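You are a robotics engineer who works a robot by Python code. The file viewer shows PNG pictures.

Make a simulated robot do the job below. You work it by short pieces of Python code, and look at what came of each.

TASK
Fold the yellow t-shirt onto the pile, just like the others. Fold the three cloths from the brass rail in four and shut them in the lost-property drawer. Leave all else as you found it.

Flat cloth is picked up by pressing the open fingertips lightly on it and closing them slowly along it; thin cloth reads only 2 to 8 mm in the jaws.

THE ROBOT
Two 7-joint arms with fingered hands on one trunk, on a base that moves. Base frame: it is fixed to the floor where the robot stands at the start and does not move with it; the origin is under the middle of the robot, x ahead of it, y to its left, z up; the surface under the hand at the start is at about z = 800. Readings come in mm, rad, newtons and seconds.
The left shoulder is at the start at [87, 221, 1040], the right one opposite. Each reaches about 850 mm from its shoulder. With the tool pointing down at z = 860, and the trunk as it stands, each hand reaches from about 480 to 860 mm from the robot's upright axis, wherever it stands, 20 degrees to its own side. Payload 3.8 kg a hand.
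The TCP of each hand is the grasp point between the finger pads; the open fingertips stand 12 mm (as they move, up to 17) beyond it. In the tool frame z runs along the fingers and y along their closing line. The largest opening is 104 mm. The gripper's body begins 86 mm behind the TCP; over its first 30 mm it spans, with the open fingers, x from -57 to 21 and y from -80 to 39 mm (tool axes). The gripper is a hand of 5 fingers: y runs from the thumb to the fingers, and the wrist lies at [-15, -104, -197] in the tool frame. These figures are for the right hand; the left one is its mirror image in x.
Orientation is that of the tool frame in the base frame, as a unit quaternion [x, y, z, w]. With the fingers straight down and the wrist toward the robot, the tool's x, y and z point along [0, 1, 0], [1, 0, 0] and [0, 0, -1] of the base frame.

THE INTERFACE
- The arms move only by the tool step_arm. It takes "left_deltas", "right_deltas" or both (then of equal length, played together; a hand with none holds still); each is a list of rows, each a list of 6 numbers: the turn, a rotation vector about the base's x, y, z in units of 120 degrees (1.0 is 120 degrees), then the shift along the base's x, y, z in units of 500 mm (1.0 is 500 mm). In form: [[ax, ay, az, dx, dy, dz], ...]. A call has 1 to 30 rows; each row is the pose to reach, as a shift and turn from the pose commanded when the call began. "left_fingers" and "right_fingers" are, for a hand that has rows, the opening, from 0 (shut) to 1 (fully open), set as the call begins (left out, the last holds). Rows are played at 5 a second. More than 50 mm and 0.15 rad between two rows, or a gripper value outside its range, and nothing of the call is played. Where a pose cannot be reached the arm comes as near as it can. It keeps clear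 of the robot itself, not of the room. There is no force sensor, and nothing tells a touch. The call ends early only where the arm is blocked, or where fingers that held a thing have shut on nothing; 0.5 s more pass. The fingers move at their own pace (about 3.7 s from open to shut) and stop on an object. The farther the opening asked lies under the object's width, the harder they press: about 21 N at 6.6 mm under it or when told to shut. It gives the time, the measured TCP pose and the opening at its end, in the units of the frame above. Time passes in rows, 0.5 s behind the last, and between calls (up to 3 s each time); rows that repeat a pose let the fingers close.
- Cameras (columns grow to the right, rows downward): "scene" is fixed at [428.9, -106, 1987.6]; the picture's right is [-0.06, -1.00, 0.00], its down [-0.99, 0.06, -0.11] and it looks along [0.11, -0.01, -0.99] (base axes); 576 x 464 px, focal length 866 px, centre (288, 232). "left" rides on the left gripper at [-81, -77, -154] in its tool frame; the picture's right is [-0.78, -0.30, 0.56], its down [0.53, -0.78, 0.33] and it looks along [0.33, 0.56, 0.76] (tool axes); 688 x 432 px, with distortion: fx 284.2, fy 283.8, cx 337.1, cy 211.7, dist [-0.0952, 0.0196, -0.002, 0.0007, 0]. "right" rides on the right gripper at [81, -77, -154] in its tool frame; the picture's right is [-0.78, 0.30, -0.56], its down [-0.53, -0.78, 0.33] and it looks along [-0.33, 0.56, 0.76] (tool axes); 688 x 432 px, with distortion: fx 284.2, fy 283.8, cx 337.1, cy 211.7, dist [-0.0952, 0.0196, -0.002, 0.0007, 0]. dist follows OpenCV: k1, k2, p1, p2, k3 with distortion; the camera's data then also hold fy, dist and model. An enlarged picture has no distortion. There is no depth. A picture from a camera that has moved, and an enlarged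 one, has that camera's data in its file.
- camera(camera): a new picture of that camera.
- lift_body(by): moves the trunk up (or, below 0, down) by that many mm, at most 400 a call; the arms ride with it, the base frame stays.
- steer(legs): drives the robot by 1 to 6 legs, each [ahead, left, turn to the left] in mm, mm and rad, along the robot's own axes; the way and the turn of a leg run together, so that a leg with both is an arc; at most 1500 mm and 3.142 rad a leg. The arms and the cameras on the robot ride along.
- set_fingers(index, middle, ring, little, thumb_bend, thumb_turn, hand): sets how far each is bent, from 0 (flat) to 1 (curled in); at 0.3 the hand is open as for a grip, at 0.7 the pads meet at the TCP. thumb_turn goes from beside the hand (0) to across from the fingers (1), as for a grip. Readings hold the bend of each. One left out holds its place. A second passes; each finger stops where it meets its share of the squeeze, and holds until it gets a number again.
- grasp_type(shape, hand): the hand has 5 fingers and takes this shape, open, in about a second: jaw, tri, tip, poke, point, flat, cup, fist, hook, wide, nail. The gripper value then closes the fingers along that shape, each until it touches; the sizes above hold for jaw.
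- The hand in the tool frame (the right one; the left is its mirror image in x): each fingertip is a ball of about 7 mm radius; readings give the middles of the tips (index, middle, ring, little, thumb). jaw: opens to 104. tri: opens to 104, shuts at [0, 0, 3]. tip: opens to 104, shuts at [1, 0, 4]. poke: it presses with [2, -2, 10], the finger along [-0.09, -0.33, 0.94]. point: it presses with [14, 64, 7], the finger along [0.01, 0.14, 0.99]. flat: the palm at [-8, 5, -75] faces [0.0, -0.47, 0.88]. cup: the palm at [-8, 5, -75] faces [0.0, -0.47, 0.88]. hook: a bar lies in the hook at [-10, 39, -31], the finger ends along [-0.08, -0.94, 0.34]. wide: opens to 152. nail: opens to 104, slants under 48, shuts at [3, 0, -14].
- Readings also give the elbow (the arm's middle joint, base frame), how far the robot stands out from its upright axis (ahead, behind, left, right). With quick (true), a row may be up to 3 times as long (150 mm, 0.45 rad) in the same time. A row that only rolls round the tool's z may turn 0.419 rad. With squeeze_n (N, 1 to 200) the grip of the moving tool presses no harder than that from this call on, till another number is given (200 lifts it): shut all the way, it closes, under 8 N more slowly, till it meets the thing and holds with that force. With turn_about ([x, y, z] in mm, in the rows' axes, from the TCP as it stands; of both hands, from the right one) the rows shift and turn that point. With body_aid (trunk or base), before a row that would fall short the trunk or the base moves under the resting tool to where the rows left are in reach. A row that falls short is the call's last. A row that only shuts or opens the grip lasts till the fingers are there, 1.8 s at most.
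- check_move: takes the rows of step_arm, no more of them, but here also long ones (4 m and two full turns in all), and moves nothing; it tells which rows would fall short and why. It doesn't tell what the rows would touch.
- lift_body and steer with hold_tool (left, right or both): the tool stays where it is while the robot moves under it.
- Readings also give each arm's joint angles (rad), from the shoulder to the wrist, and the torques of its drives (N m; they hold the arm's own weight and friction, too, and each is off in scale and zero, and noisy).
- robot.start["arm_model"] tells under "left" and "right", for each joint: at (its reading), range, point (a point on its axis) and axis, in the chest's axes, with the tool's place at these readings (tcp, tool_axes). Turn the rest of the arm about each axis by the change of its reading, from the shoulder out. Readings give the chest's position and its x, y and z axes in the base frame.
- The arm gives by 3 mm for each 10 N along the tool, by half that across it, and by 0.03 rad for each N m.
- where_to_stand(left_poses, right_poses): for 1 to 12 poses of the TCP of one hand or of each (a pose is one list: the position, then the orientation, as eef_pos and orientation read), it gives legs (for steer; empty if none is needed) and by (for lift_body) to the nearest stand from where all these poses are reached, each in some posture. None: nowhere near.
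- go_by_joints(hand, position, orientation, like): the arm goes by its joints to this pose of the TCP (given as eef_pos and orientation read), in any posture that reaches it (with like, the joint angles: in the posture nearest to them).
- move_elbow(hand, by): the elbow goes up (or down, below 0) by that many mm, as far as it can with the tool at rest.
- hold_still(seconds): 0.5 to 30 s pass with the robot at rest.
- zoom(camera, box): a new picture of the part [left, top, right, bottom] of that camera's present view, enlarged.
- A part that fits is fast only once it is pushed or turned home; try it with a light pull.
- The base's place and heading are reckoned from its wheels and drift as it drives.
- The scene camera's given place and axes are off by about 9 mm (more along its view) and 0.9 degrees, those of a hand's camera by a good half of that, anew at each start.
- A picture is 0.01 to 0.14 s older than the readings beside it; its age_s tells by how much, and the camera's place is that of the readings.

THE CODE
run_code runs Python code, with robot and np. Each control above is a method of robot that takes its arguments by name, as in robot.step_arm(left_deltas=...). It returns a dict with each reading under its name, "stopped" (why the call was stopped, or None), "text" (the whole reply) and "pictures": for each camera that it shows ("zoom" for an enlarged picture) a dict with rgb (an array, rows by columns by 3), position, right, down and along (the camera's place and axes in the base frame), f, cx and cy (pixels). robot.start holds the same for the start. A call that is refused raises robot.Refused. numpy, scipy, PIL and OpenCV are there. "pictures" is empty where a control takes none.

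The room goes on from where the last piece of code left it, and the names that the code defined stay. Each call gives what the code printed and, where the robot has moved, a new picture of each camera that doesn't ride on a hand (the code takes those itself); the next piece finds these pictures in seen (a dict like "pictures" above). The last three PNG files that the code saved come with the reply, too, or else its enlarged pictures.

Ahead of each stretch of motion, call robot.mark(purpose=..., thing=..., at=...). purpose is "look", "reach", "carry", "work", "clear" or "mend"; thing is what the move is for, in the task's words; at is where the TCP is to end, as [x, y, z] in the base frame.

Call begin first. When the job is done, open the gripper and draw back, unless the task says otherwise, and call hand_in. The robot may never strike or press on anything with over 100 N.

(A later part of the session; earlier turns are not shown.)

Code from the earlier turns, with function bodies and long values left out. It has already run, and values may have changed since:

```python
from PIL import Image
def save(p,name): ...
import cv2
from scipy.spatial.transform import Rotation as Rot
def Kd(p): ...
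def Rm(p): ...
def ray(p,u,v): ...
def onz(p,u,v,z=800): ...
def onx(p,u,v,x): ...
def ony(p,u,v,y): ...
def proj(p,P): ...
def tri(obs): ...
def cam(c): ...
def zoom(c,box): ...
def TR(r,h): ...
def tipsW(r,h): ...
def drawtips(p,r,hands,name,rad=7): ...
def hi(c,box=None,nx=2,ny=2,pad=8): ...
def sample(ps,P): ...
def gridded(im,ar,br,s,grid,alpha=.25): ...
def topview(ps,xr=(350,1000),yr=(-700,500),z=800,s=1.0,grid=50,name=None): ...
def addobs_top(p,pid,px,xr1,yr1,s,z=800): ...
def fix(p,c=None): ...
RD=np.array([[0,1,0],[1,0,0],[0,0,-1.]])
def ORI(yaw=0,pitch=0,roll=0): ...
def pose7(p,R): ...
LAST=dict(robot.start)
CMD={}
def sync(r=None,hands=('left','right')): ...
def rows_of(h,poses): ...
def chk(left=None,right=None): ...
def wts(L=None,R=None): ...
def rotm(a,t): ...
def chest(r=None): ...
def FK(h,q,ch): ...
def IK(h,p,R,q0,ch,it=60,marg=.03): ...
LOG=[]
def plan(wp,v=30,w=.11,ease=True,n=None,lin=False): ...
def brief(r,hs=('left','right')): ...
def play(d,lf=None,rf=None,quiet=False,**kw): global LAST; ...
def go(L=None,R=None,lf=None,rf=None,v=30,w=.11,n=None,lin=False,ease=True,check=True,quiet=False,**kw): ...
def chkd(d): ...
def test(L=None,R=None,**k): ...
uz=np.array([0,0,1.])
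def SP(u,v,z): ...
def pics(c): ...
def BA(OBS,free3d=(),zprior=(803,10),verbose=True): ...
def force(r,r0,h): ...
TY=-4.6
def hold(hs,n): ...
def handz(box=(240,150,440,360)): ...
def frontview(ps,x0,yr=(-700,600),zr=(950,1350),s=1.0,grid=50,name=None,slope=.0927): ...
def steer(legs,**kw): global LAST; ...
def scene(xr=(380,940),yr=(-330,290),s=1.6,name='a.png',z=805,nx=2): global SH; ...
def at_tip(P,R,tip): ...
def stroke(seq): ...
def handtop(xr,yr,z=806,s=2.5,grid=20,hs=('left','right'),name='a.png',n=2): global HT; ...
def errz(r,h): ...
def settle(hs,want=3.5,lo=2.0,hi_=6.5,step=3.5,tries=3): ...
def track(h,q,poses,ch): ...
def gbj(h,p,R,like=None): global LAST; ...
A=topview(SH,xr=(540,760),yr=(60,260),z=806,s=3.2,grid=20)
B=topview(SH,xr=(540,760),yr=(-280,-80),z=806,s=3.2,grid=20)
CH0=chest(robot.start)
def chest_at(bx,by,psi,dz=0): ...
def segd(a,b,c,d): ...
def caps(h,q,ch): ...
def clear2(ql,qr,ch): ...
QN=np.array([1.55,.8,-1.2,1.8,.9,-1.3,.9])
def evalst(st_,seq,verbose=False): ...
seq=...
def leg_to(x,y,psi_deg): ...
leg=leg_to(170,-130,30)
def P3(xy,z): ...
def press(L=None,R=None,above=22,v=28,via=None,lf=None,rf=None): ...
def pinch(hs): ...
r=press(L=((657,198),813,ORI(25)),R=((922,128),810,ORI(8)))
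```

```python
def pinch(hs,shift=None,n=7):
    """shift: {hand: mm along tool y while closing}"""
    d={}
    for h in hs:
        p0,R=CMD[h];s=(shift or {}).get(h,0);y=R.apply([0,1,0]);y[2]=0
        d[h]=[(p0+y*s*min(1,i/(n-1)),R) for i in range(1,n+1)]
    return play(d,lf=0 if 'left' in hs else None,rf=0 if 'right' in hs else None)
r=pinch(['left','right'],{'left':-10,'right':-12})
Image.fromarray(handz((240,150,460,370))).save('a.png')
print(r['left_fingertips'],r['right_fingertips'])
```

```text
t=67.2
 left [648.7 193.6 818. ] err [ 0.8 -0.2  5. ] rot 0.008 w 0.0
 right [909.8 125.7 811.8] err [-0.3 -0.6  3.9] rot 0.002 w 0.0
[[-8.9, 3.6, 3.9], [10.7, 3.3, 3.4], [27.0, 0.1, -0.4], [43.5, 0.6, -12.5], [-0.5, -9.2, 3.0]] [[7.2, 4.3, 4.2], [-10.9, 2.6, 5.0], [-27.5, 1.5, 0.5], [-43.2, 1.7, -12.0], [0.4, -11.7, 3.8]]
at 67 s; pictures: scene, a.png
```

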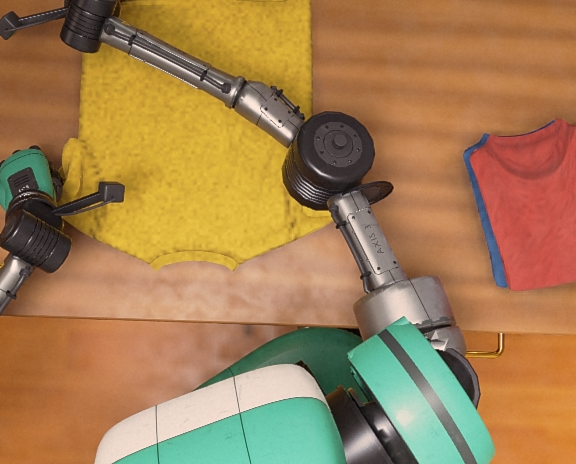

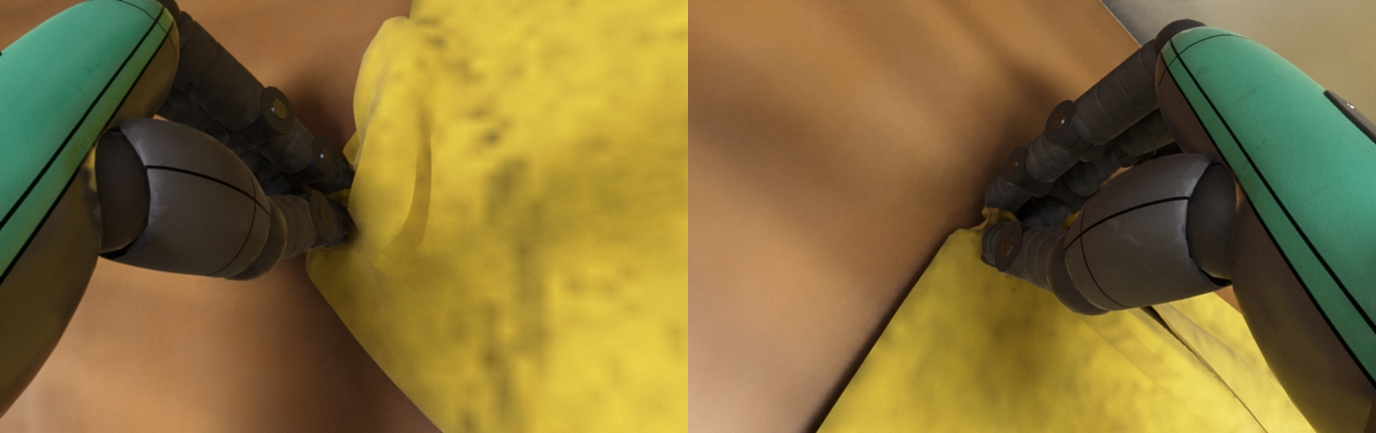

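```python
AX=np.radians(-2.8);sa=np.array([np.cos(AX),np.sin(AX),0]);sb=np.array([-sa[1],sa[0],0]);C0=np.array([529.,0,0])
def Q(s,v,z): return C0+s*sa+v*sb+z*uz
def sv(p): d=np.array(p)-C0;return np.array([d@sa,d@sb]).round(1)
print(sv(CMD['left'][0]),sv(CMD['right'][0]))
sl,vl=sv(CMD['left'][0]);sr,vr=sv(CMD['right'][0])
robot.mark(purpose='work',thing='yellow t-shirt',at=[float(v) for v in Q(sl,-25,830)])
r=go(L=[(Q(sl,vl-6,842),ORI(24)),(Q(sl,155,885),ORI(15)),(Q(sl,90,905),ORI(2))],R=[(Q(sr,vr-3,826),ORI(8)),(Q(sr,124,847),ORI(6)),(Q(sr,92,857),ORI(3))],v=20)
scene();Image.fromarray(np.hstack([cam('left')['rgb'],cam('right')['rgb']])).save('b.png')
```

```text
[109.3 199.4] [374.5 144.8]
t=69.9
 left [642.9  84.7 905.2] err [0.3 0.1 0.2] rot 0.006 w 0.0
 right [907.7  72.9 856.8] err [ 0.2 -0.7 -0.2] rot 0.005 w 0.0
at 70 s; pictures: scene, a.png, b.png
```

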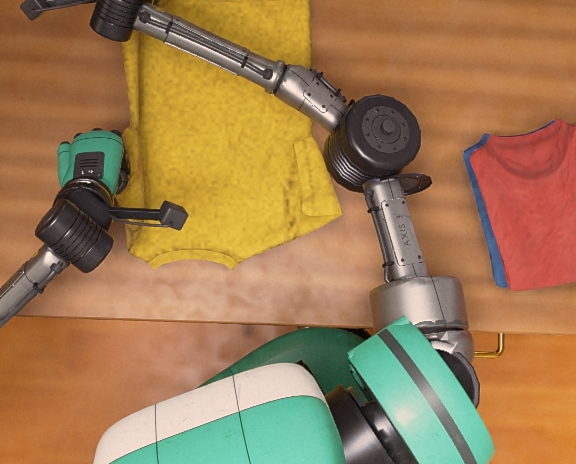

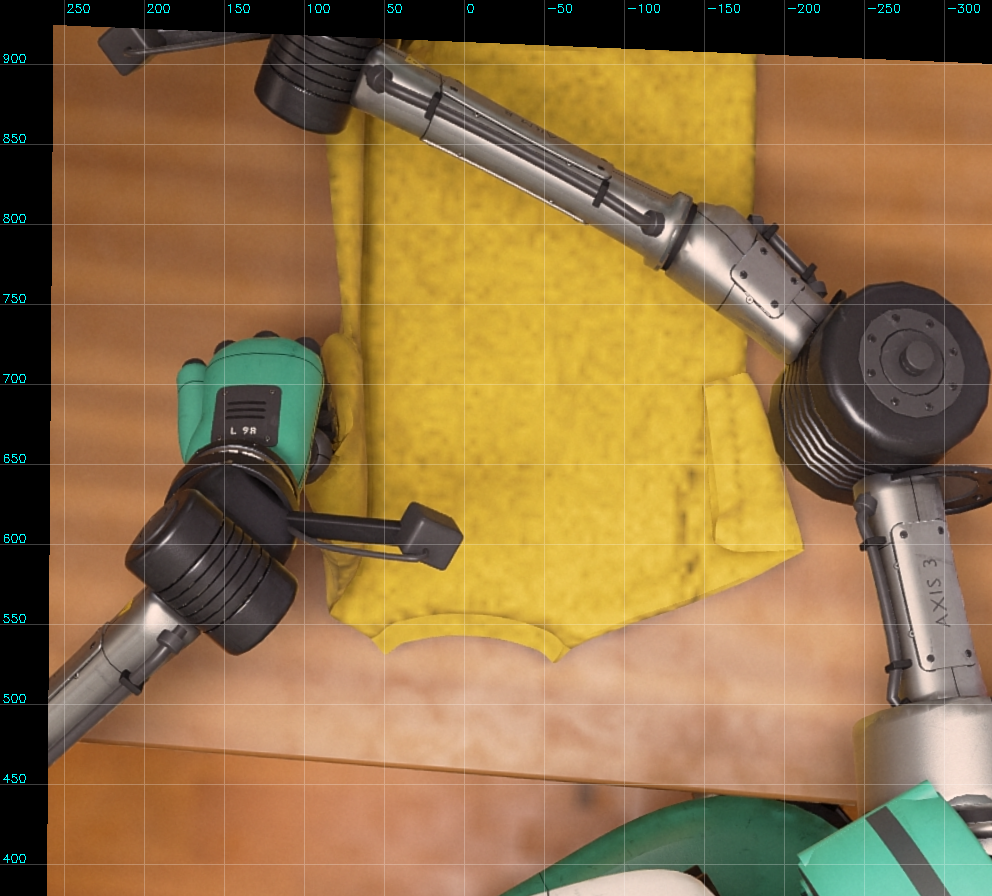

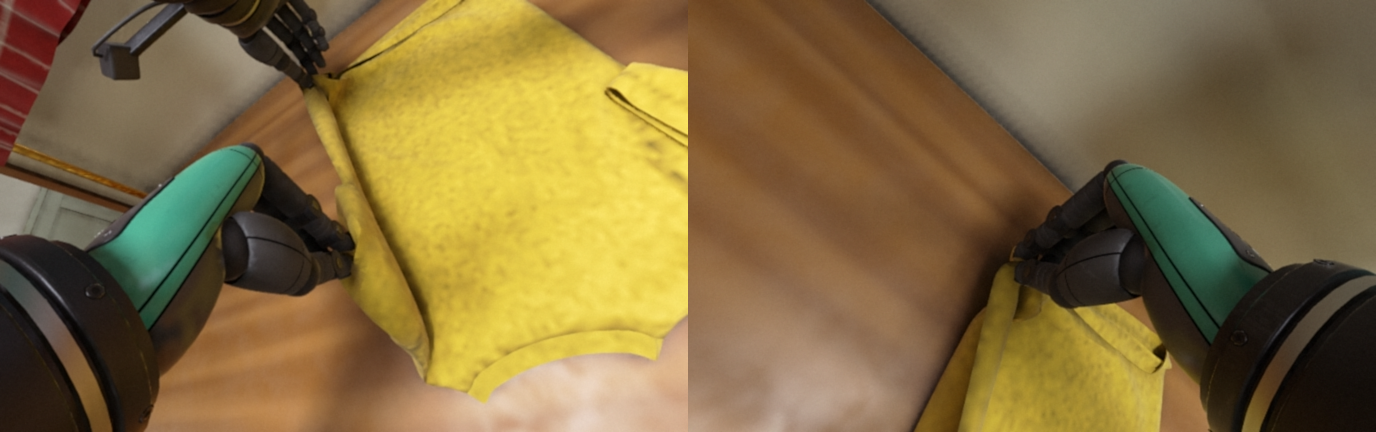

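```python
r=go(L=[(Q(sl,35,880),ORI(-10)),(Q(sl,-12,838),ORI(-18))],R=[(Q(sr,66,847),ORI(0)),(Q(sr,46,828),ORI(-3))],v=18)
OFF=np.array([2,5.5,0]);DYAW=0.
def shifted(ps):
    out=[]
    Rz=Rot.from_euler('z',DYAW).as_matrix();c=np.array([700,0,0.])
    for p in ps:
        q=dict(p);q['position']=Rz@(np.array(p['position'])-c)+c+OFF
        for k in('right','down','along'): q[k]=Rz@np.array(p[k])
        out.append(q)
    return out
def scene(xr=(380,940),yr=(-330,290),s=1.6,name='a.png',z=805,nx=2,lines=(),grid=50):
    global SH
    SH=shifted(fix(hi('scene',nx=nx,ny=nx)));im=topview(SH,xr=xr,yr=yr,z=z,s=s,grid=grid)
    drawlines(im,lines,xr,yr,s);Image.fromarray(im).save(name);return im
def drawlines(im,lines,xr,yr,s):
    for a,b in lines: cv2.line(im,(int(round((yr[1]-a[1])*s)),int(round((xr[1]-a[0])*s))),(int(round((yr[1]-b[1])*s)),int(round((xr[1]-b[0])*s))),(255,0,0),1)
FL=[(Q(-30,v,0),Q(470,v,0)) for v in(88,-88)]
def handtop(xr,yr,z=806,s=2.5,grid=20,hs=('left','right'),name='a.png',n=2,lines=()):
    global HT
    HT={h:fix(hi(h,nx=n,ny=n)) for h in hs};ims=[]
    for i,h in enumerate(hs):
        y=yr[i] if isinstance(yr[0],(tuple,list)) else yr
        im=topview(HT[h],xr=xr,yr=y,z=z,s=s,grid=grid);drawlines(im,lines,xr,y,s);ims.append(im)
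    Image.fromarray(np.hstack(ims)).save(name)
scene(lines=FL);handtop((500,1010),(-200,160),s=1.8,name='b.png',lines=FL)
```

```text
t=72.1
 left [638.1 -17.2 838.4] err [0.5 0.1 0.4] rot 0.006 w 0.0
 right [905.1  27.9 828.3] err [-0.2  0.2  0.3] rot 0.003 w 0.0
at 72 s; pictures: scene, a.png, b.png
```

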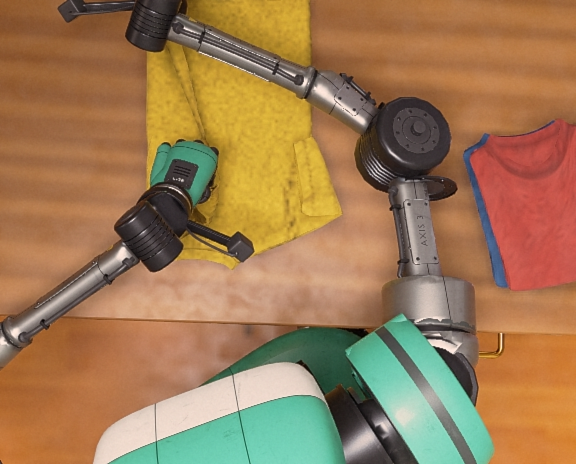

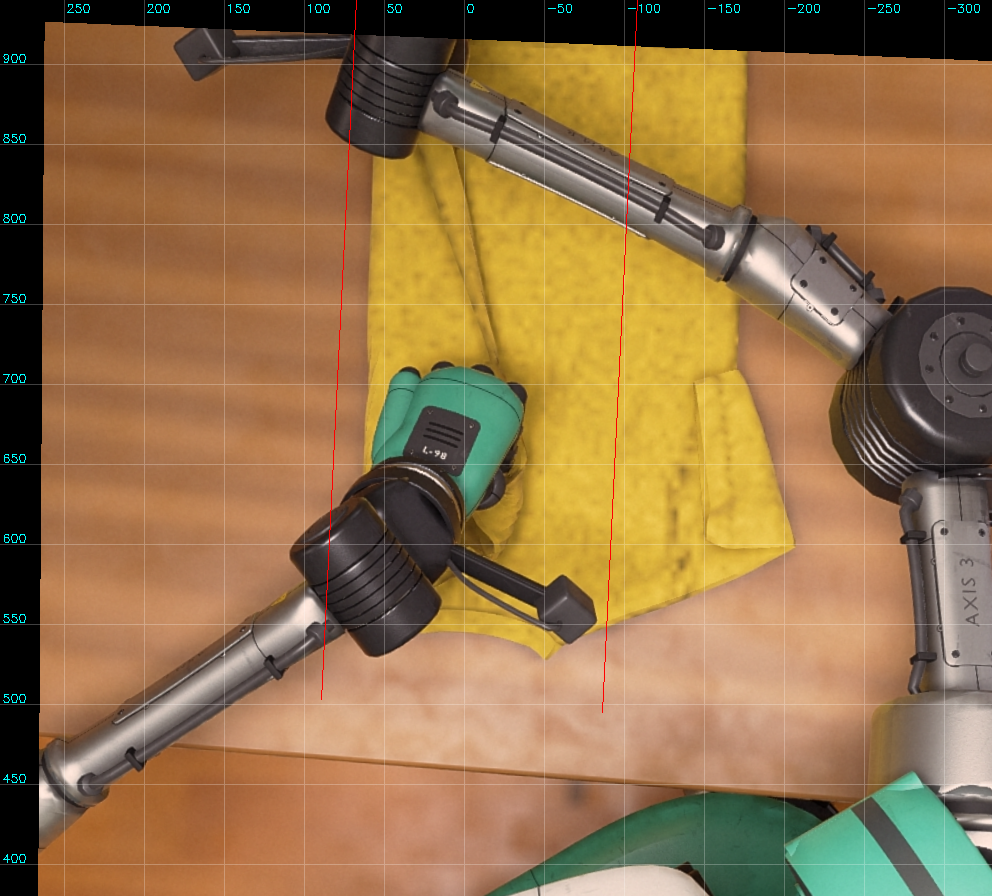

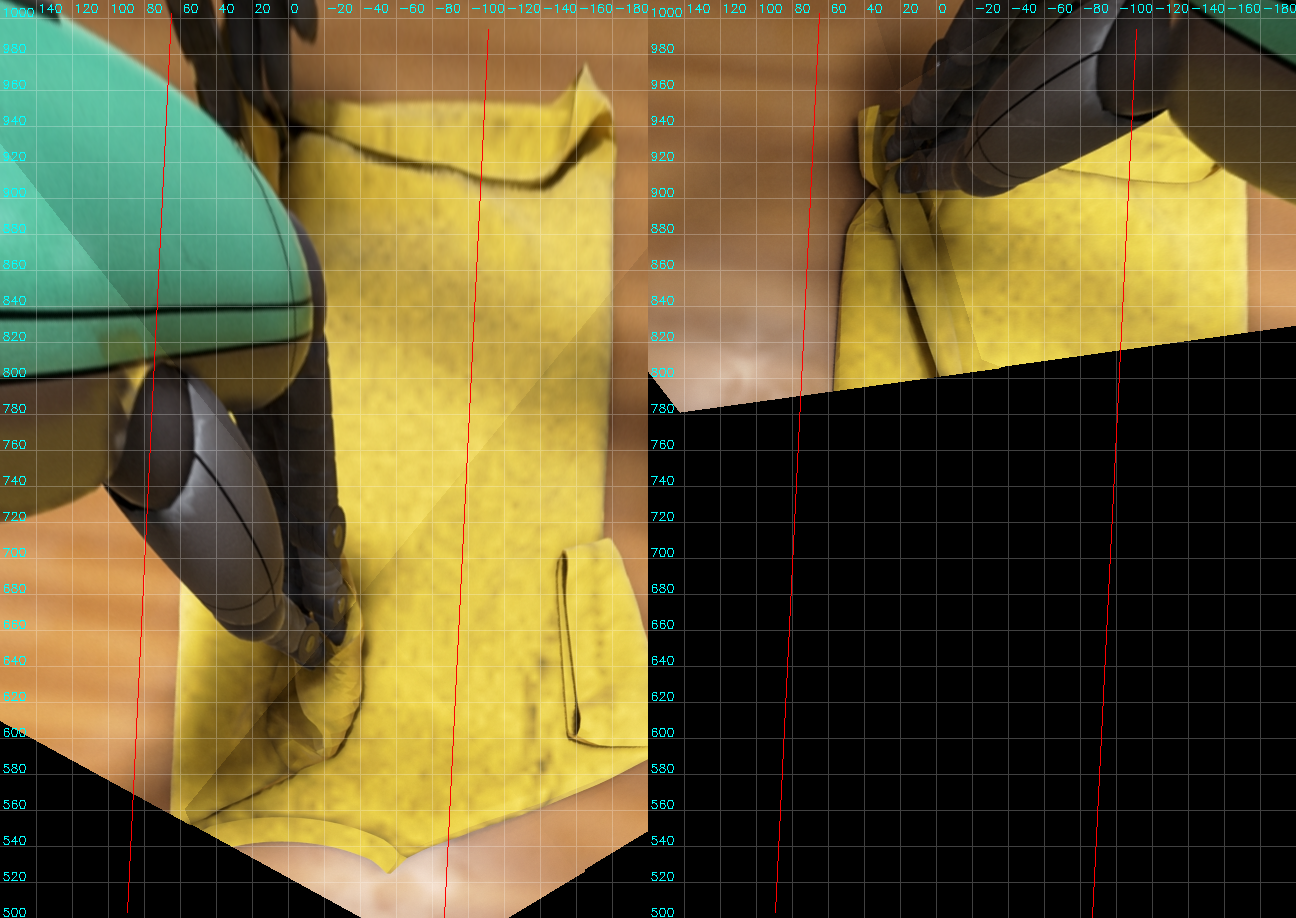

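```python
def lowest(h,p,R):
    s=1 if h=='right' else -1
    pts=[((7,5,4),7),((-11,5,4),7),((-27,5,0),7),((-43,8,-12),8),((0,-9,3),7),((-45,35,-70),14),((-40,0,-110),20),((10,-45,-70),16),((81,-77,-154),28),((-15,-104,-197),55)]
    return [round(float((np.array(p)+R.apply([s*a[0],a[1],a[2]]))[2]-r)) for a,r in pts]
def simul(L,R):
    ch=chest();ql=np.array(LAST['left_joint angles']);qr=np.array(LAST['right_joint angles'])
    d=plan({'left':L,'right':R});out=[]
    for a,b in zip(d['left'],d['right']):
        ql,el,al=IK('left',*a,ql,ch);qr,er,ar=IK('right',*b,qr,ch);out.append((el+al*200,er+ar*200,*clear2(ql,qr,ch)))
    o=np.array(out);print('ik',o[:,:2].max(0).round(),'clear',o[:,2:].min(0).round(),ql.round(2),qr.round(2))
for rl,rr in ((45,60),(35,75),(50,85)):
    Lw=[(Q(sl,60,895),ORI(-8,0,rl*.6)),(Q(sl,88,905),ORI(-3,0,rl*.8)),(Q(sl,10,850),ORI(-3,0,rl))]
    Rw=[(Q(sr,80,858),ORI(-3,0,rr*.6)),(Q(sr,105,862),ORI(-3,0,rr*.8)),(Q(sr,68,853),ORI(-3,0,rr))]
    test(Lw,Rw);simul(Lw,Rw);print(lowest('left',*Lw[-1]),lowest('right',*Rw[-1]))
Image.fromarray(handz((260,170,440,350))).save('b.png')
```

```text
13 rows: every row is in reach
ik [0. 0.] clear [65. 78.] [ 1.82 -0.14 -1.66  1.69  0.63 -1.88  0.87] [ 1.09  0.93 -0.84  1.61  0.75 -0.54  1.68]
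[835, 848, 862, 881, 841, 917, 936, 876, 874, 945] [850, 834, 823, 814, 844, 835, 853, 881, 972, 884]
15 rows: every row is in reach
ik [0. 0.] clear [65. 81.] [ 1.78 -0.05 -1.58  1.75  0.67 -1.8   0.91] [ 0.92  0.9  -0.73  1.57  0.64 -0.26  1.83]
[836, 846, 858, 876, 841, 919, 943, 886, 902, 965] [852, 834, 820, 807, 845, 814, 823, 865, 943, 834]
16 rows: every row is in reach
ik [0. 0.] clear [65. 78.] [ 1.83 -0.19 -1.71  1.66  0.61 -1.92  0.85] [ 0.81  0.82 -0.63  1.52  0.58 -0.08  1.89]
[835, 849, 864, 883, 841, 915, 931, 871, 859, 933] [853, 835, 819, 803, 846, 800, 803, 853, 919, 800]
at 72 s; pictures: scene, b.png
```

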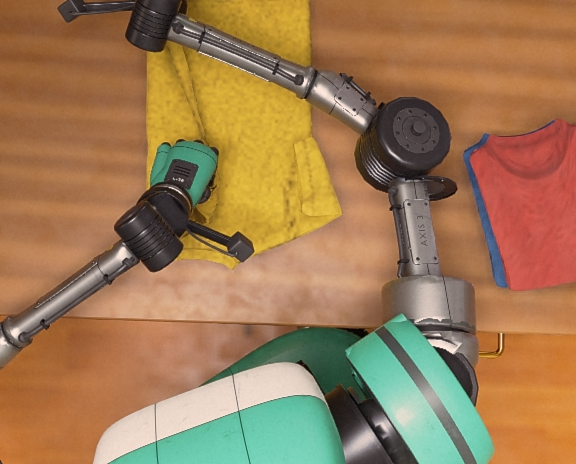

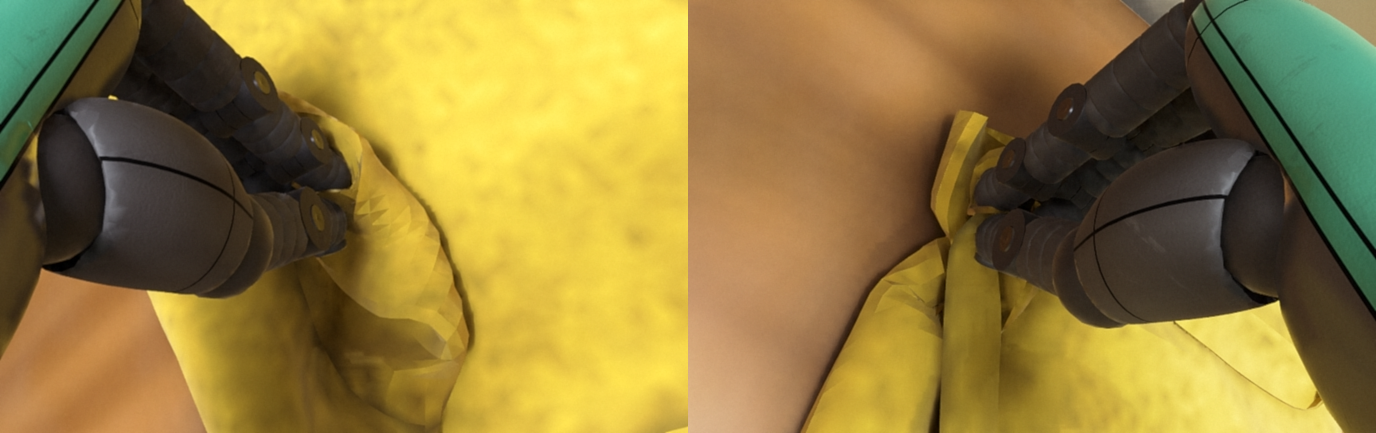

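```python
robot.mark(purpose='mend',thing='yellow t-shirt',at=[float(v) for v in Q(sl,20,850)])
Lw=[(Q(sl,45,885),ORI(-10,0,18)),(Q(sl,100,905),ORI(-3,0,40))]
Rw=[(Q(sr,78,852),ORI(-3,0,22)),(Q(sr,110,855),ORI(-3,0,50))]
r=go(Lw,Rw,v=20)
scene(lines=FL);Image.fromarray(np.hstack([cam('left')['rgb'],cam('right')['rgb']])).save('b.png')
```

```text
t=74.6
 left [642.9  94.2 905.1] err [-0.2 -0.3  0.1] rot 0.006 w 0.0
 right [908.2  91.4 854.9] err [-0.2 -0.2 -0.1] rot 0.002 w 0.0
at 75 s; pictures: scene, a.png, b.png
```

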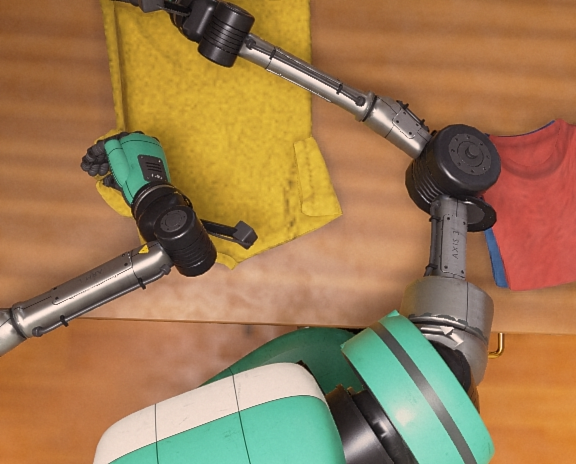

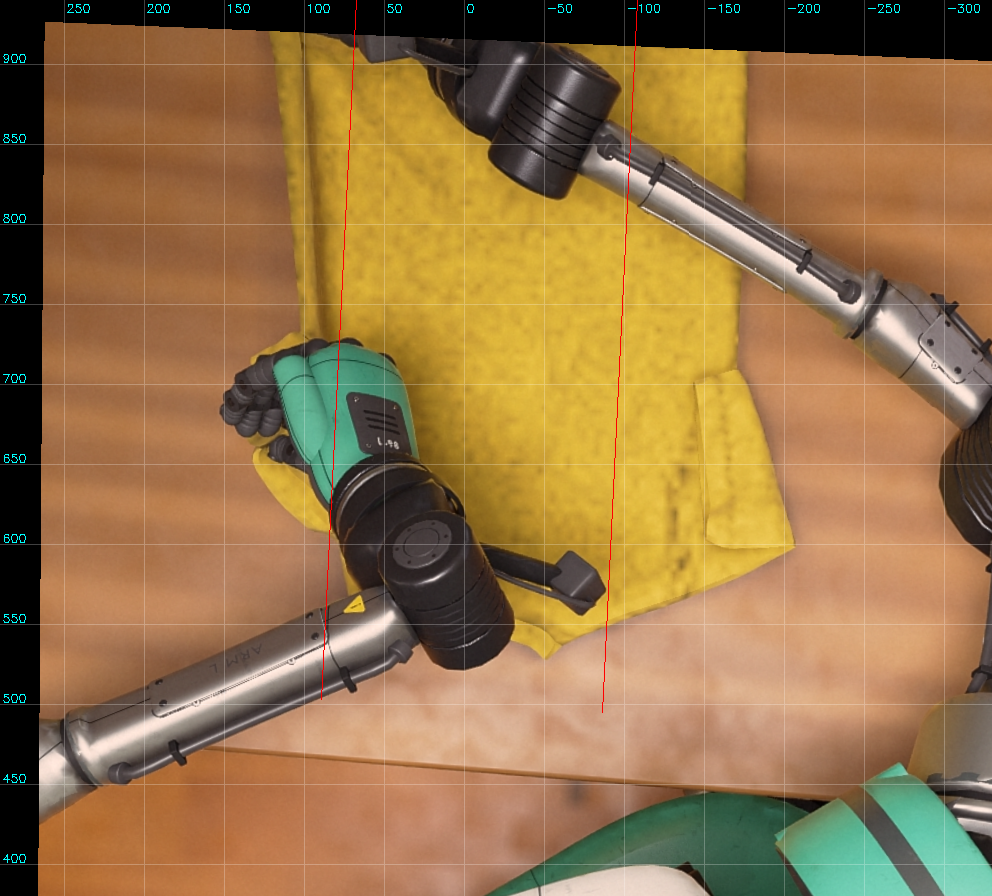

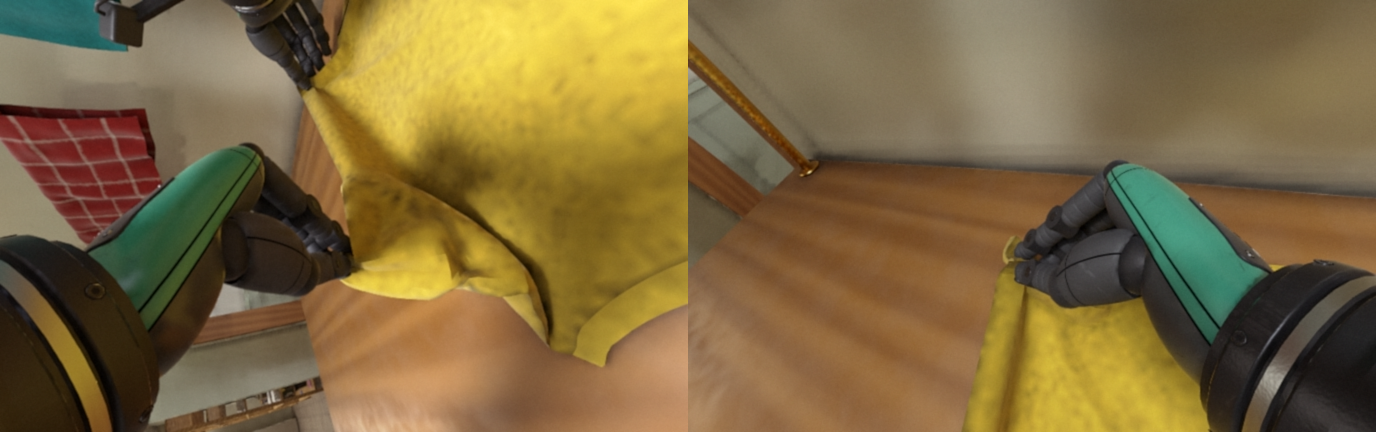

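```python
robot.mark(purpose='mend',thing='yellow t-shirt',at=[float(v) for v in Q(sr,146,811)])
Lw=[(Q(sl,160,880),ORI(12,0,15)),(Q(sl-2,203,832),ORI(25))]
Rw=[(Q(sr,133,840),ORI(4,0,20)),(Q(sr,146,811),ORI(8))]
r=go(Lw,Rw,v=22)
# far hand lets go, spreading its pleat; the near hand then draws the sleeve straight
p0=CMD['right'][0];y=ORI(8).apply([0,1,0])
d={'right':[(p0+y*18*min(1,i/7),ORI(8)) for i in range(1,9)],'left':[CMD['left']]*8}
r=play(d,rf=.42)
r=go(L=[(Q(98,218,828),ORI(40))],R=[(CMD['right'][0]+uz*35,ORI(14))],v=10)
scene(lines=FL);handtop((540,1010),(-60,300),s=1.8,name='b.png',lines=FL)
```

```text
t=77.3
 left [646.4 198.  831.6] err [ 0.3  0.5 -0.4] rot 0.003 w 0.0
 right [909.9 127.6 812. ] err [-0.3  0.1  1. ] rot 0.008 w 0.0
t=79.4
 right [928.2 130.1 811. ] err [0.2 0.1 0. ] rot 0.008 w 29.8
 left [646.9 197.8 831.9] err [ 0.8  0.3 -0.1] rot 0.003 w 0.0
t=80.8
 left [637.9 213.3 828.3] err [0.4 0.3 0.3] rot 0.007 w 0.0
 right [928.1 129.9 845.7] err [ 0.1 -0.1 -0.3] rot 0.004 w 43.6
at 81 s; pictures: scene, a.png, b.png
```

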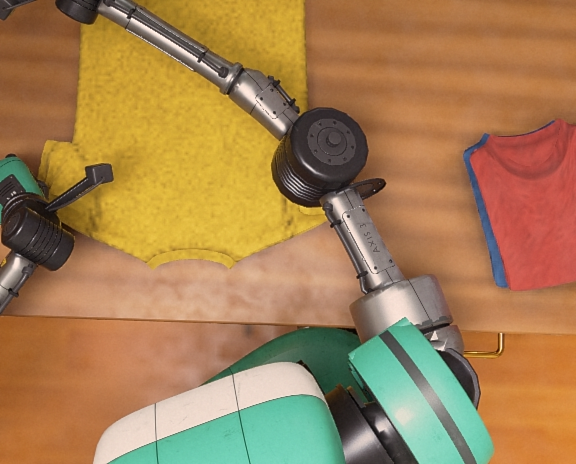

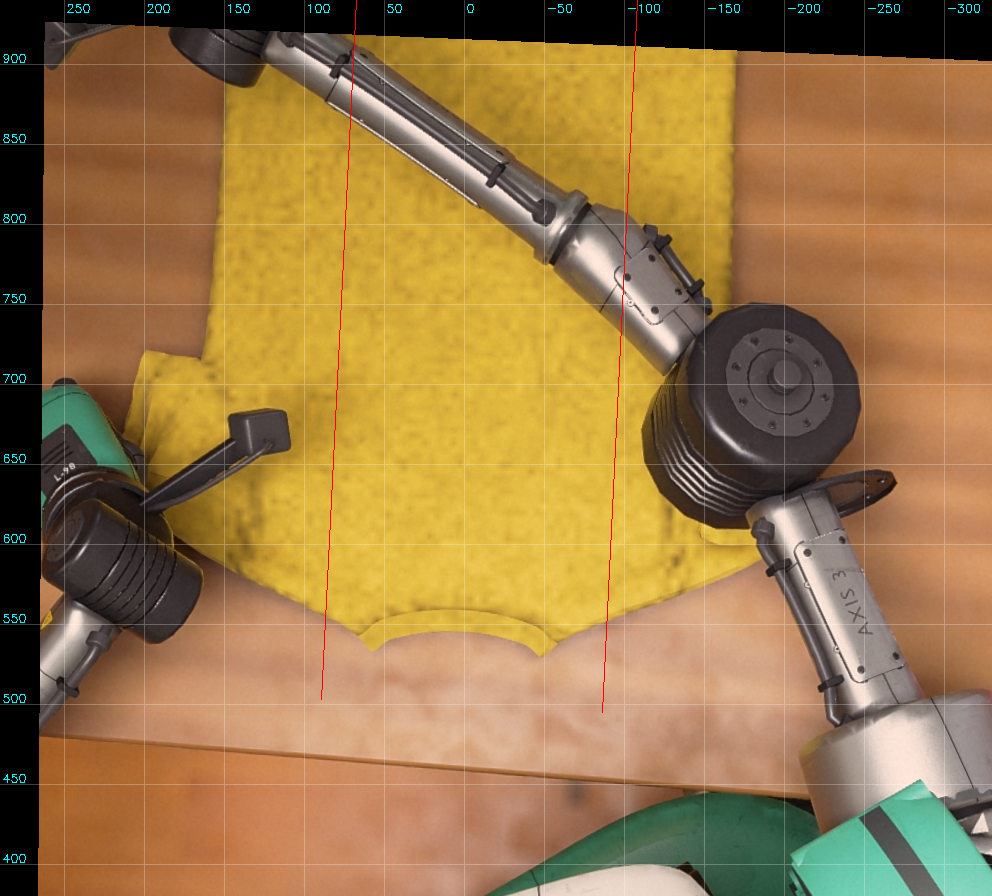

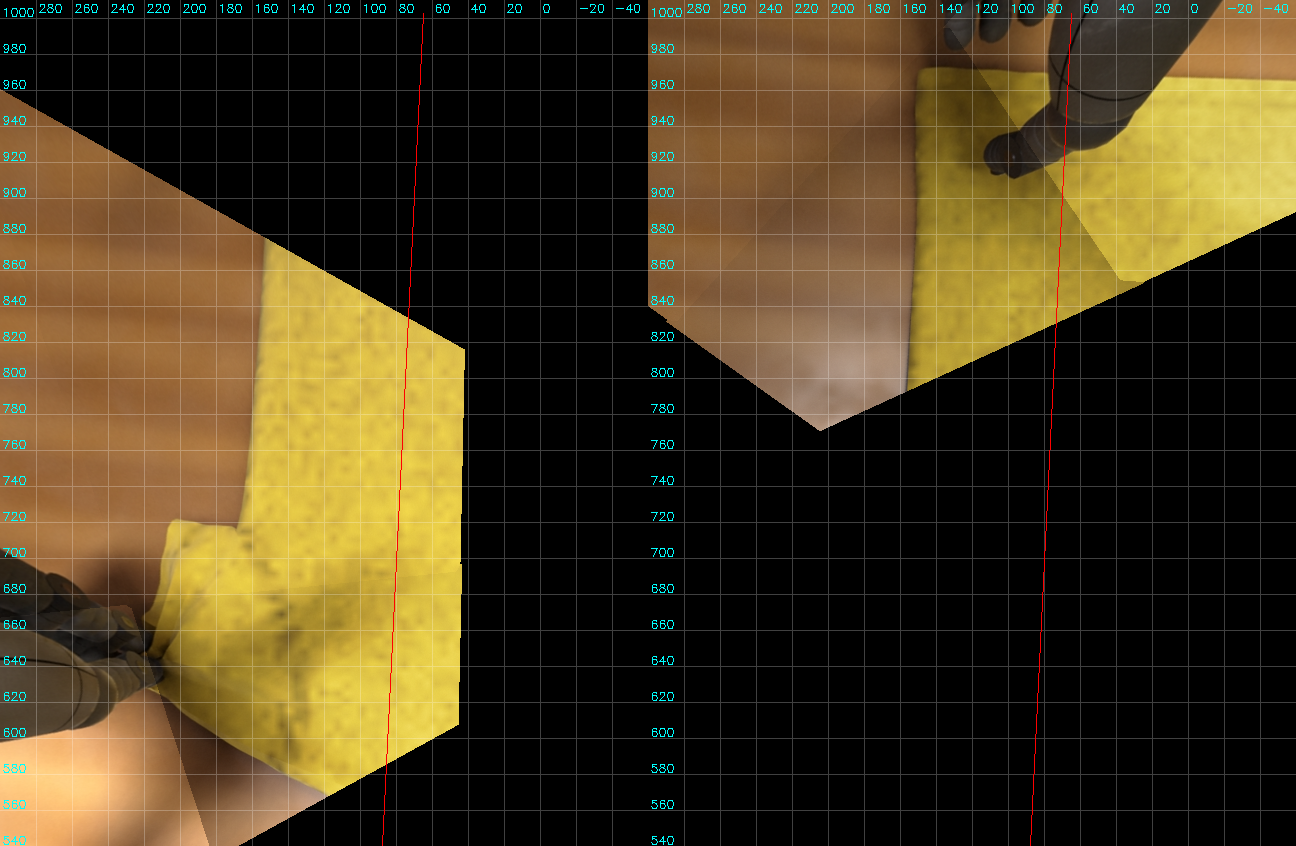

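```python
p0=CMD['left'][0];y=ORI(40).apply([0,1,0])
r=play({'left':[(p0+y*16*min(1,i/5)-uz*8*min(1,i/2),ORI(40)) for i in range(1,8)]},lf=.3)
def ORT(yaw,tilt=0,lean=0):
    """yaw about z; tilt: fingers point ahead (+x) about the base y axis; lean: fingers point to +y about the base x axis"""
    return Rot.from_euler('x',lean,degrees=True)*Rot.from_euler('y',-tilt,degrees=True)*ORI(yaw)
for Rl in (ORI(-100),ORI(-90),ORI(65)):
  for Rr in (ORT(80,15),ORT(70,12),ORT(87,20)):
    Lw=[((640,245,865),ORI((40+Rot.from_matrix(Rl.as_matrix()@RD.T).as_euler('zyx',degrees=True)[0])/2)),((632,250,860),Rl),((632,250,815),Rl)];Rw=[((935,135,850),ORI(45,8)),((945,142,845),Rr),((945,142,810),Rr)]
    test(Lw,Rw)
```

```text
t=82.8
 left [650.  223.4 819.2] err [ 0.2  0.2 -0.8] rot 0.008 w 27.0
26 rows: every row is in reach
26 rows: every row is in reach
26 rows: every row is in reach
24 rows: every row is in reach
24 rows: every row is in reach
24 rows: every row is in reach
14 rows: every row is in reach
13 rows: every row is in reach
16 rows: every row is in reach
at 83 s; pictures: scene
```

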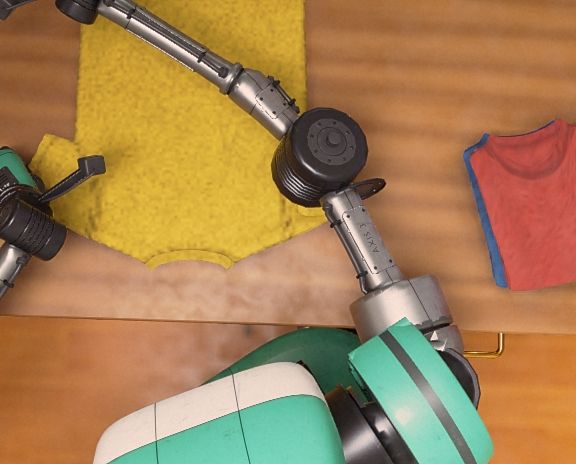

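```python
robot.mark(purpose='reach',thing='yellow t-shirt',at=[945,135,810])
r=go(L=[((650,228,850),ORI(32)),((640,245,865),ORI(-35)),((632,243,850),ORI(-100))],R=[((929,130,848),ORI(20)),((936,132,850),ORT(52,8)),((944,134,840),ORT(85,12))],lf=.22,rf=.22,w=.14)
scene(lines=FL)
HT={h:fix(hi(h)) for h in('left','right')}
A=topview(HT['left'],xr=(540,760),yr=(100,320),z=805,s=3,grid=20);B=topview(HT['right'],xr=(820,1040),yr=(20,240),z=805,s=3,grid=20)
Image.fromarray(np.hstack([A,B])).save('b.png');print(tipsW(r,'left').round(0),tipsW(r,'right').round(0))
```

```text
NOT MOVED: right hand would fall short: row 19 (row 19: the arm is stretched; short by 3.0 mm and 0.052 rad; the last pose is in reach with the trunk moved by -50.0 mm; with body_aid the robot looks for a place from which the rows are in reach)
Traceback (most recent call last):
  File "code50", line 3, in <module>
    r=go(L=[((650,228,850),ORI(32)),((640,245,865),ORI(-35)),((632,243,850),ORI(-100))],R=[((929,130,848),ORI(20)),((936,132,850),ORT(52,8)),((944,134,840),ORT(85,12))],lf=.22,rf=.22,w=.14)
  File "code10", line 57, in go
    print('NOT MOVED:',t);raise RuntimeError('unreachable')
                          ^^^^^^^^^^^^^^^^^^^^^^^^^^^^^^^^^
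RuntimeError: unreachable
at 83 s; pictures: scene
```

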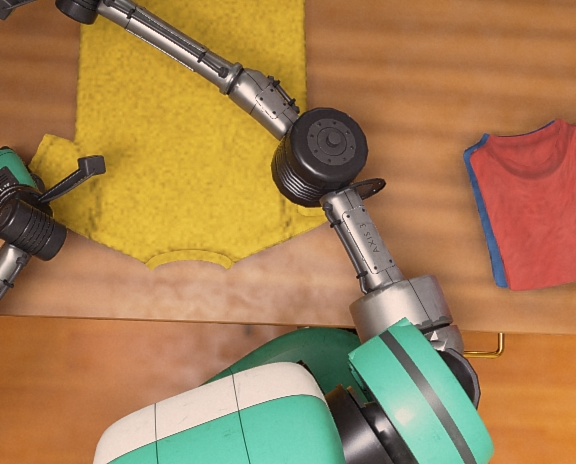

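```python
r=go(L=[((650,228,850),ORI(32)),((640,245,865),ORI(-35)),((632,243,850),ORI(-100))],R=[((929,130,848),ORT(20,3)),((938,132,850),ORT(52,14)),((948,134,840),ORT(84,22))],lf=.22,rf=.22,w=.14)
scene(lines=FL)
HT={h:fix(hi(h)) for h in('left','right')}
A=topview(HT['left'],xr=(540,760),yr=(100,320),z=805,s=3,grid=20);B=topview(HT['right'],xr=(820,1040),yr=(20,240),z=805,s=3,grid=20)
Image.fromarray(np.hstack([A,B])).save('b.png');print(tipsW(r,'left').round(0),tipsW(r,'right').round(0))
```

```text
time_s: 84.1
left_eef_pos: [649.6, 233.5, 856.8]
left_orientation: [0.591, 0.806, 0.002, 0.002]
left_gripper_width: 23.2
left_shape: jaw
left_bend: [0.61, 0.61, 0.61, 0.61, 0.61, 1.0]
left_fingertips: [[-6.3, 19.3, 3.8], [11.6, 19.0, 4.1], [27.3, 18.7, -0.7], [43.6, 19.0, -11.7], [0.7, -18.6, 3.6]]
left_joint angles: [1.585, 0.677, -1.225, 1.838, 0.916, -1.372, 0.88]
left_joint torques: [12.06, -0.5, 9.83, 1.65, -0.56, 0.54, 0.1]
left_elbow: [260.0, 368.0, 984.9]
right_eef_pos: [931.0, 130.2, 848.8]
right_orientation: [0.524, 0.851, 0.02, 0.042]
right_gripper_width: 23.8
right_shape: jaw
right_bend: [0.64, 0.63, 0.61, 0.61, 0.61, 1.0]
right_fingertips: [[5.1, 15.6, 3.5], [-10.9, 16.5, 2.5], 
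t=84.1 STOP:stopped in row 4 (left hand): the held thing left the tool; the commanded pose is now the measured one
 left [649.6 233.5 856.8] err [17.6 -9.5  6.8] rot 2.051 w 23.2
 right [931.  130.2 848.8] err [-17.   -3.8   8.8] rot 1.036 w 23.8
[[670. 233. 853.]
 [664. 250. 853.]
 [659. 265. 858.]
 [655. 281. 869.]
 [632. 229. 853.]] [[943. 142. 846.]
 [951. 128. 848.]
 [960. 115. 851.]
 [967. 102. 864.]
 [915. 123. 846.]]
at 84 s; pictures: scene, a.png, b.png
```

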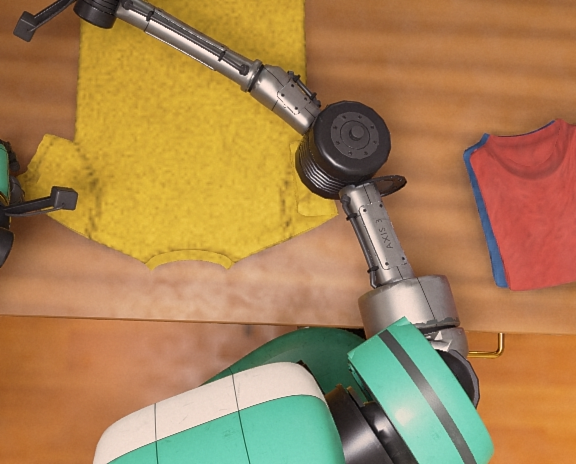

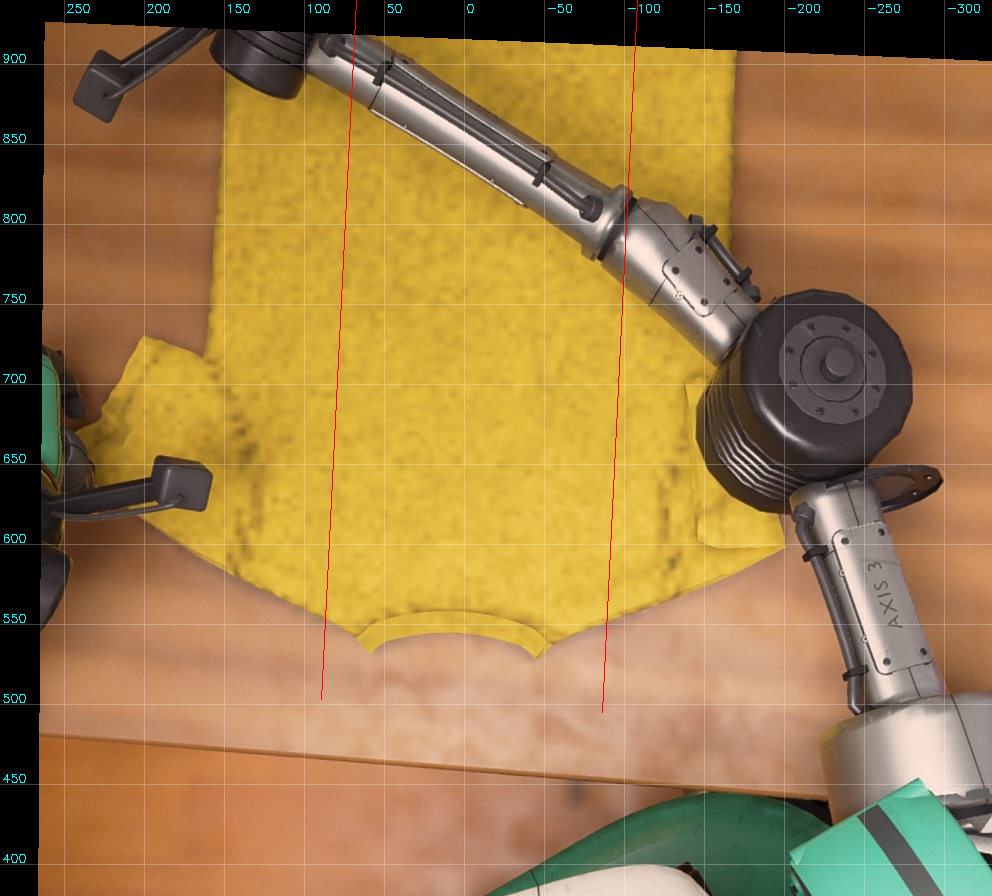

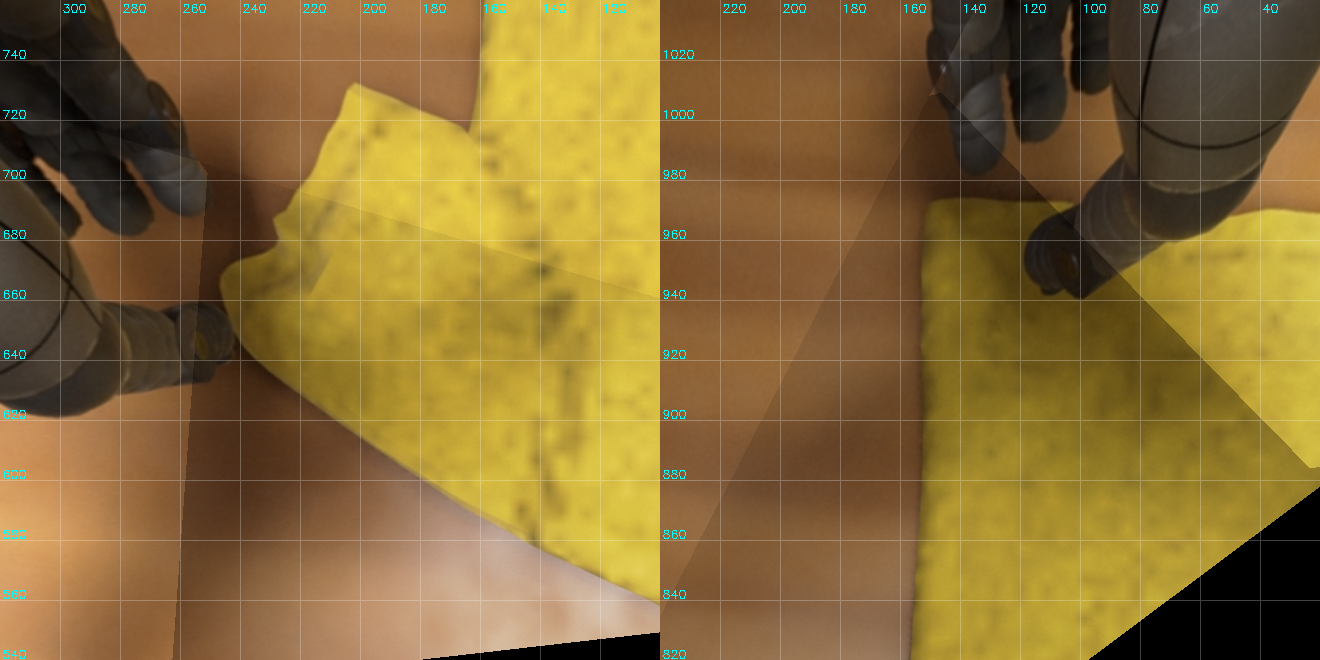

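```python
sync()
_play0=play
def play(d,lf=None,rf=None,quiet=False,**kw):
    global LAST
    hs=list(d);N=len(d[hs[0]]);k=int(np.ceil(N/30));cuts=np.linspace(0,N,k+1).astype(int)
    for c in range(k):
        a={}
        for h in hs: a[h+'_deltas']=rows_of(h,d[h][cuts[c]:cuts[c+1]])
        if c==0:
            if lf is not None: a['left_fingers']=lf
            if rf is not None: a['right_fingers']=rf
        r=robot.step_arm(**a,**kw);LAST=r;LOG.append(r['text'])
        for h in hs: CMD[h]=d[h][cuts[c+1]-1]
        far=any(np.linalg.norm(np.array(r[h+'_eef_pos'])-CMD[h][0])>15 for h in hs)
        if r.get('stopped') or far:
            brief(r,hs);sync(r,hs);raise RuntimeError('stopped: '+str(r.get('stopped')))
    if not quiet: brief(r,hs)
    return r
AX=np.radians(-2.25);sa=np.array([np.cos(AX),np.sin(AX),0]);sb=np.array([-sa[1],sa[0],0]);C0=np.array([532.,6,0])
FL=[(Q(-30,v,0),Q(470,v,0)) for v in(88,-88)]
_plan0=plan
def press(L=None,R=None,above=22,v=28,w=.14,via=None,lf=None,rf=None):
    wp={}
    for h,a in (('left',L),('right',R)):
        if a: wp[h]=(list(via[h]) if via else [])+[(P3(a[0],a[1]+above),a[2])]
    d=plan(wp,v=v,w=w)
    for h,a in (('left',L),('right',R)):
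        if a: d[h]+= [(P3(a[0],a[1]+above*k),a[2]) for k in (.55,.22,0)]
    t=chkd(d)
    if 'every row' not in t: print('NOT MOVED',t);raise RuntimeError
    play(d,lf,rf,quiet=True);return settle(list(wp))
r=press(L=((654,223),814,ORI(-100)),R=((951,131),808,ORT(84,22)),above=26)
Image.fromarray(handz((240,150,460,370))).save('a.png')
```

```text
t=88.8
 left [653.6 222.5 817.4] err [-0.4 -0.5  3.4] rot 0.005 w 23.7
 right [950.1 130.9 811.4] err [-0.9 -0.1  3.4] rot 0.004 w 22.7
at 89 s; pictures: scene, a.png
```

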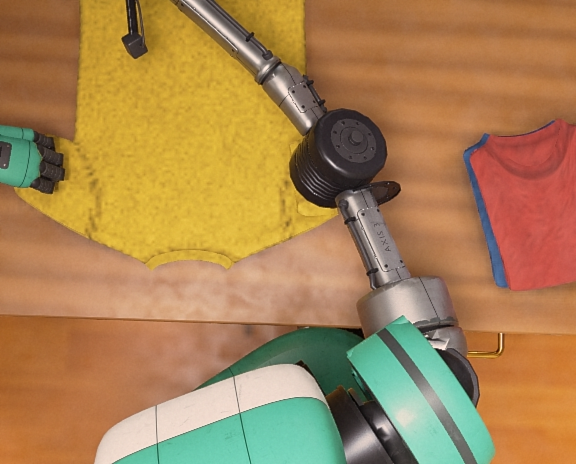

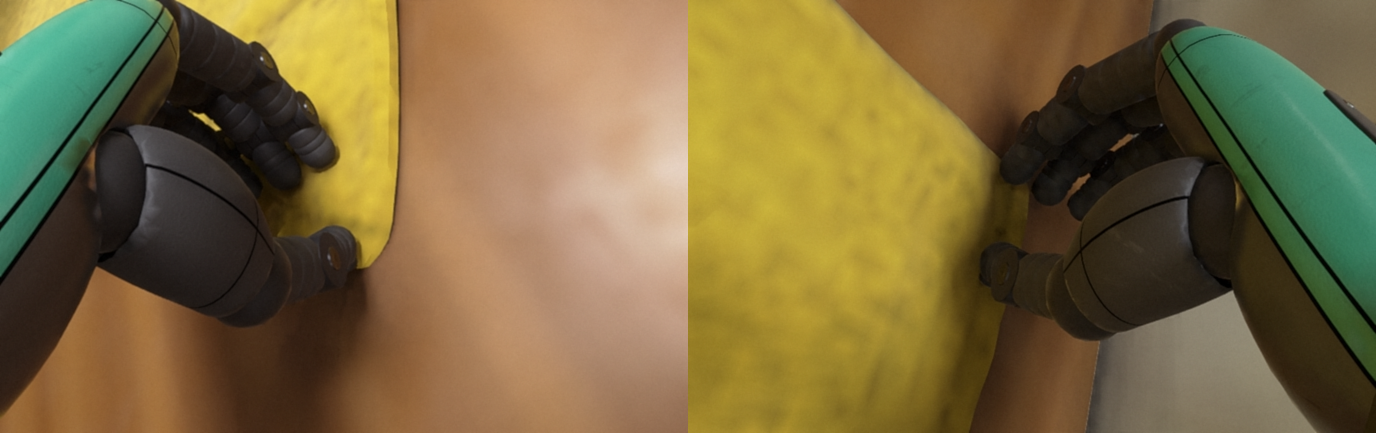

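```python
r=pinch(['left','right'],{'left':9,'right':-9},n=5)
Image.fromarray(handz((270,190,430,330))).save('a.png')
print(r['left_fingertips'],r['right_fingertips'],sv(CMD['left'][0]),sv(CMD['right'][0]))
```

```text
t=90.3
 left [651.8 213.2 818.1] err [-0.6 -0.9  4.1] rot 0.005 w 0.0
 right [948.8 122.9 812.7] err [-1.3  0.9  4.7] rot 0.005 w 0.0
[[-6.4, 2.5, 4.5], [10.9, 1.6, 4.4], [28.4, 0.8, -0.1], [43.0, 2.0, -13.2], [1.4, -8.9, 4.5]] [[7.9, 6.0, 4.9], [-11.6, -0.6, 3.1], [-27.2, 0.6, 0.7], [-42.7, 2.1, -11.7], [-0.7, -6.7, 3.6]] [112.2 212.7] [413.2 132.4]
at 90 s; pictures: scene, a.png
```

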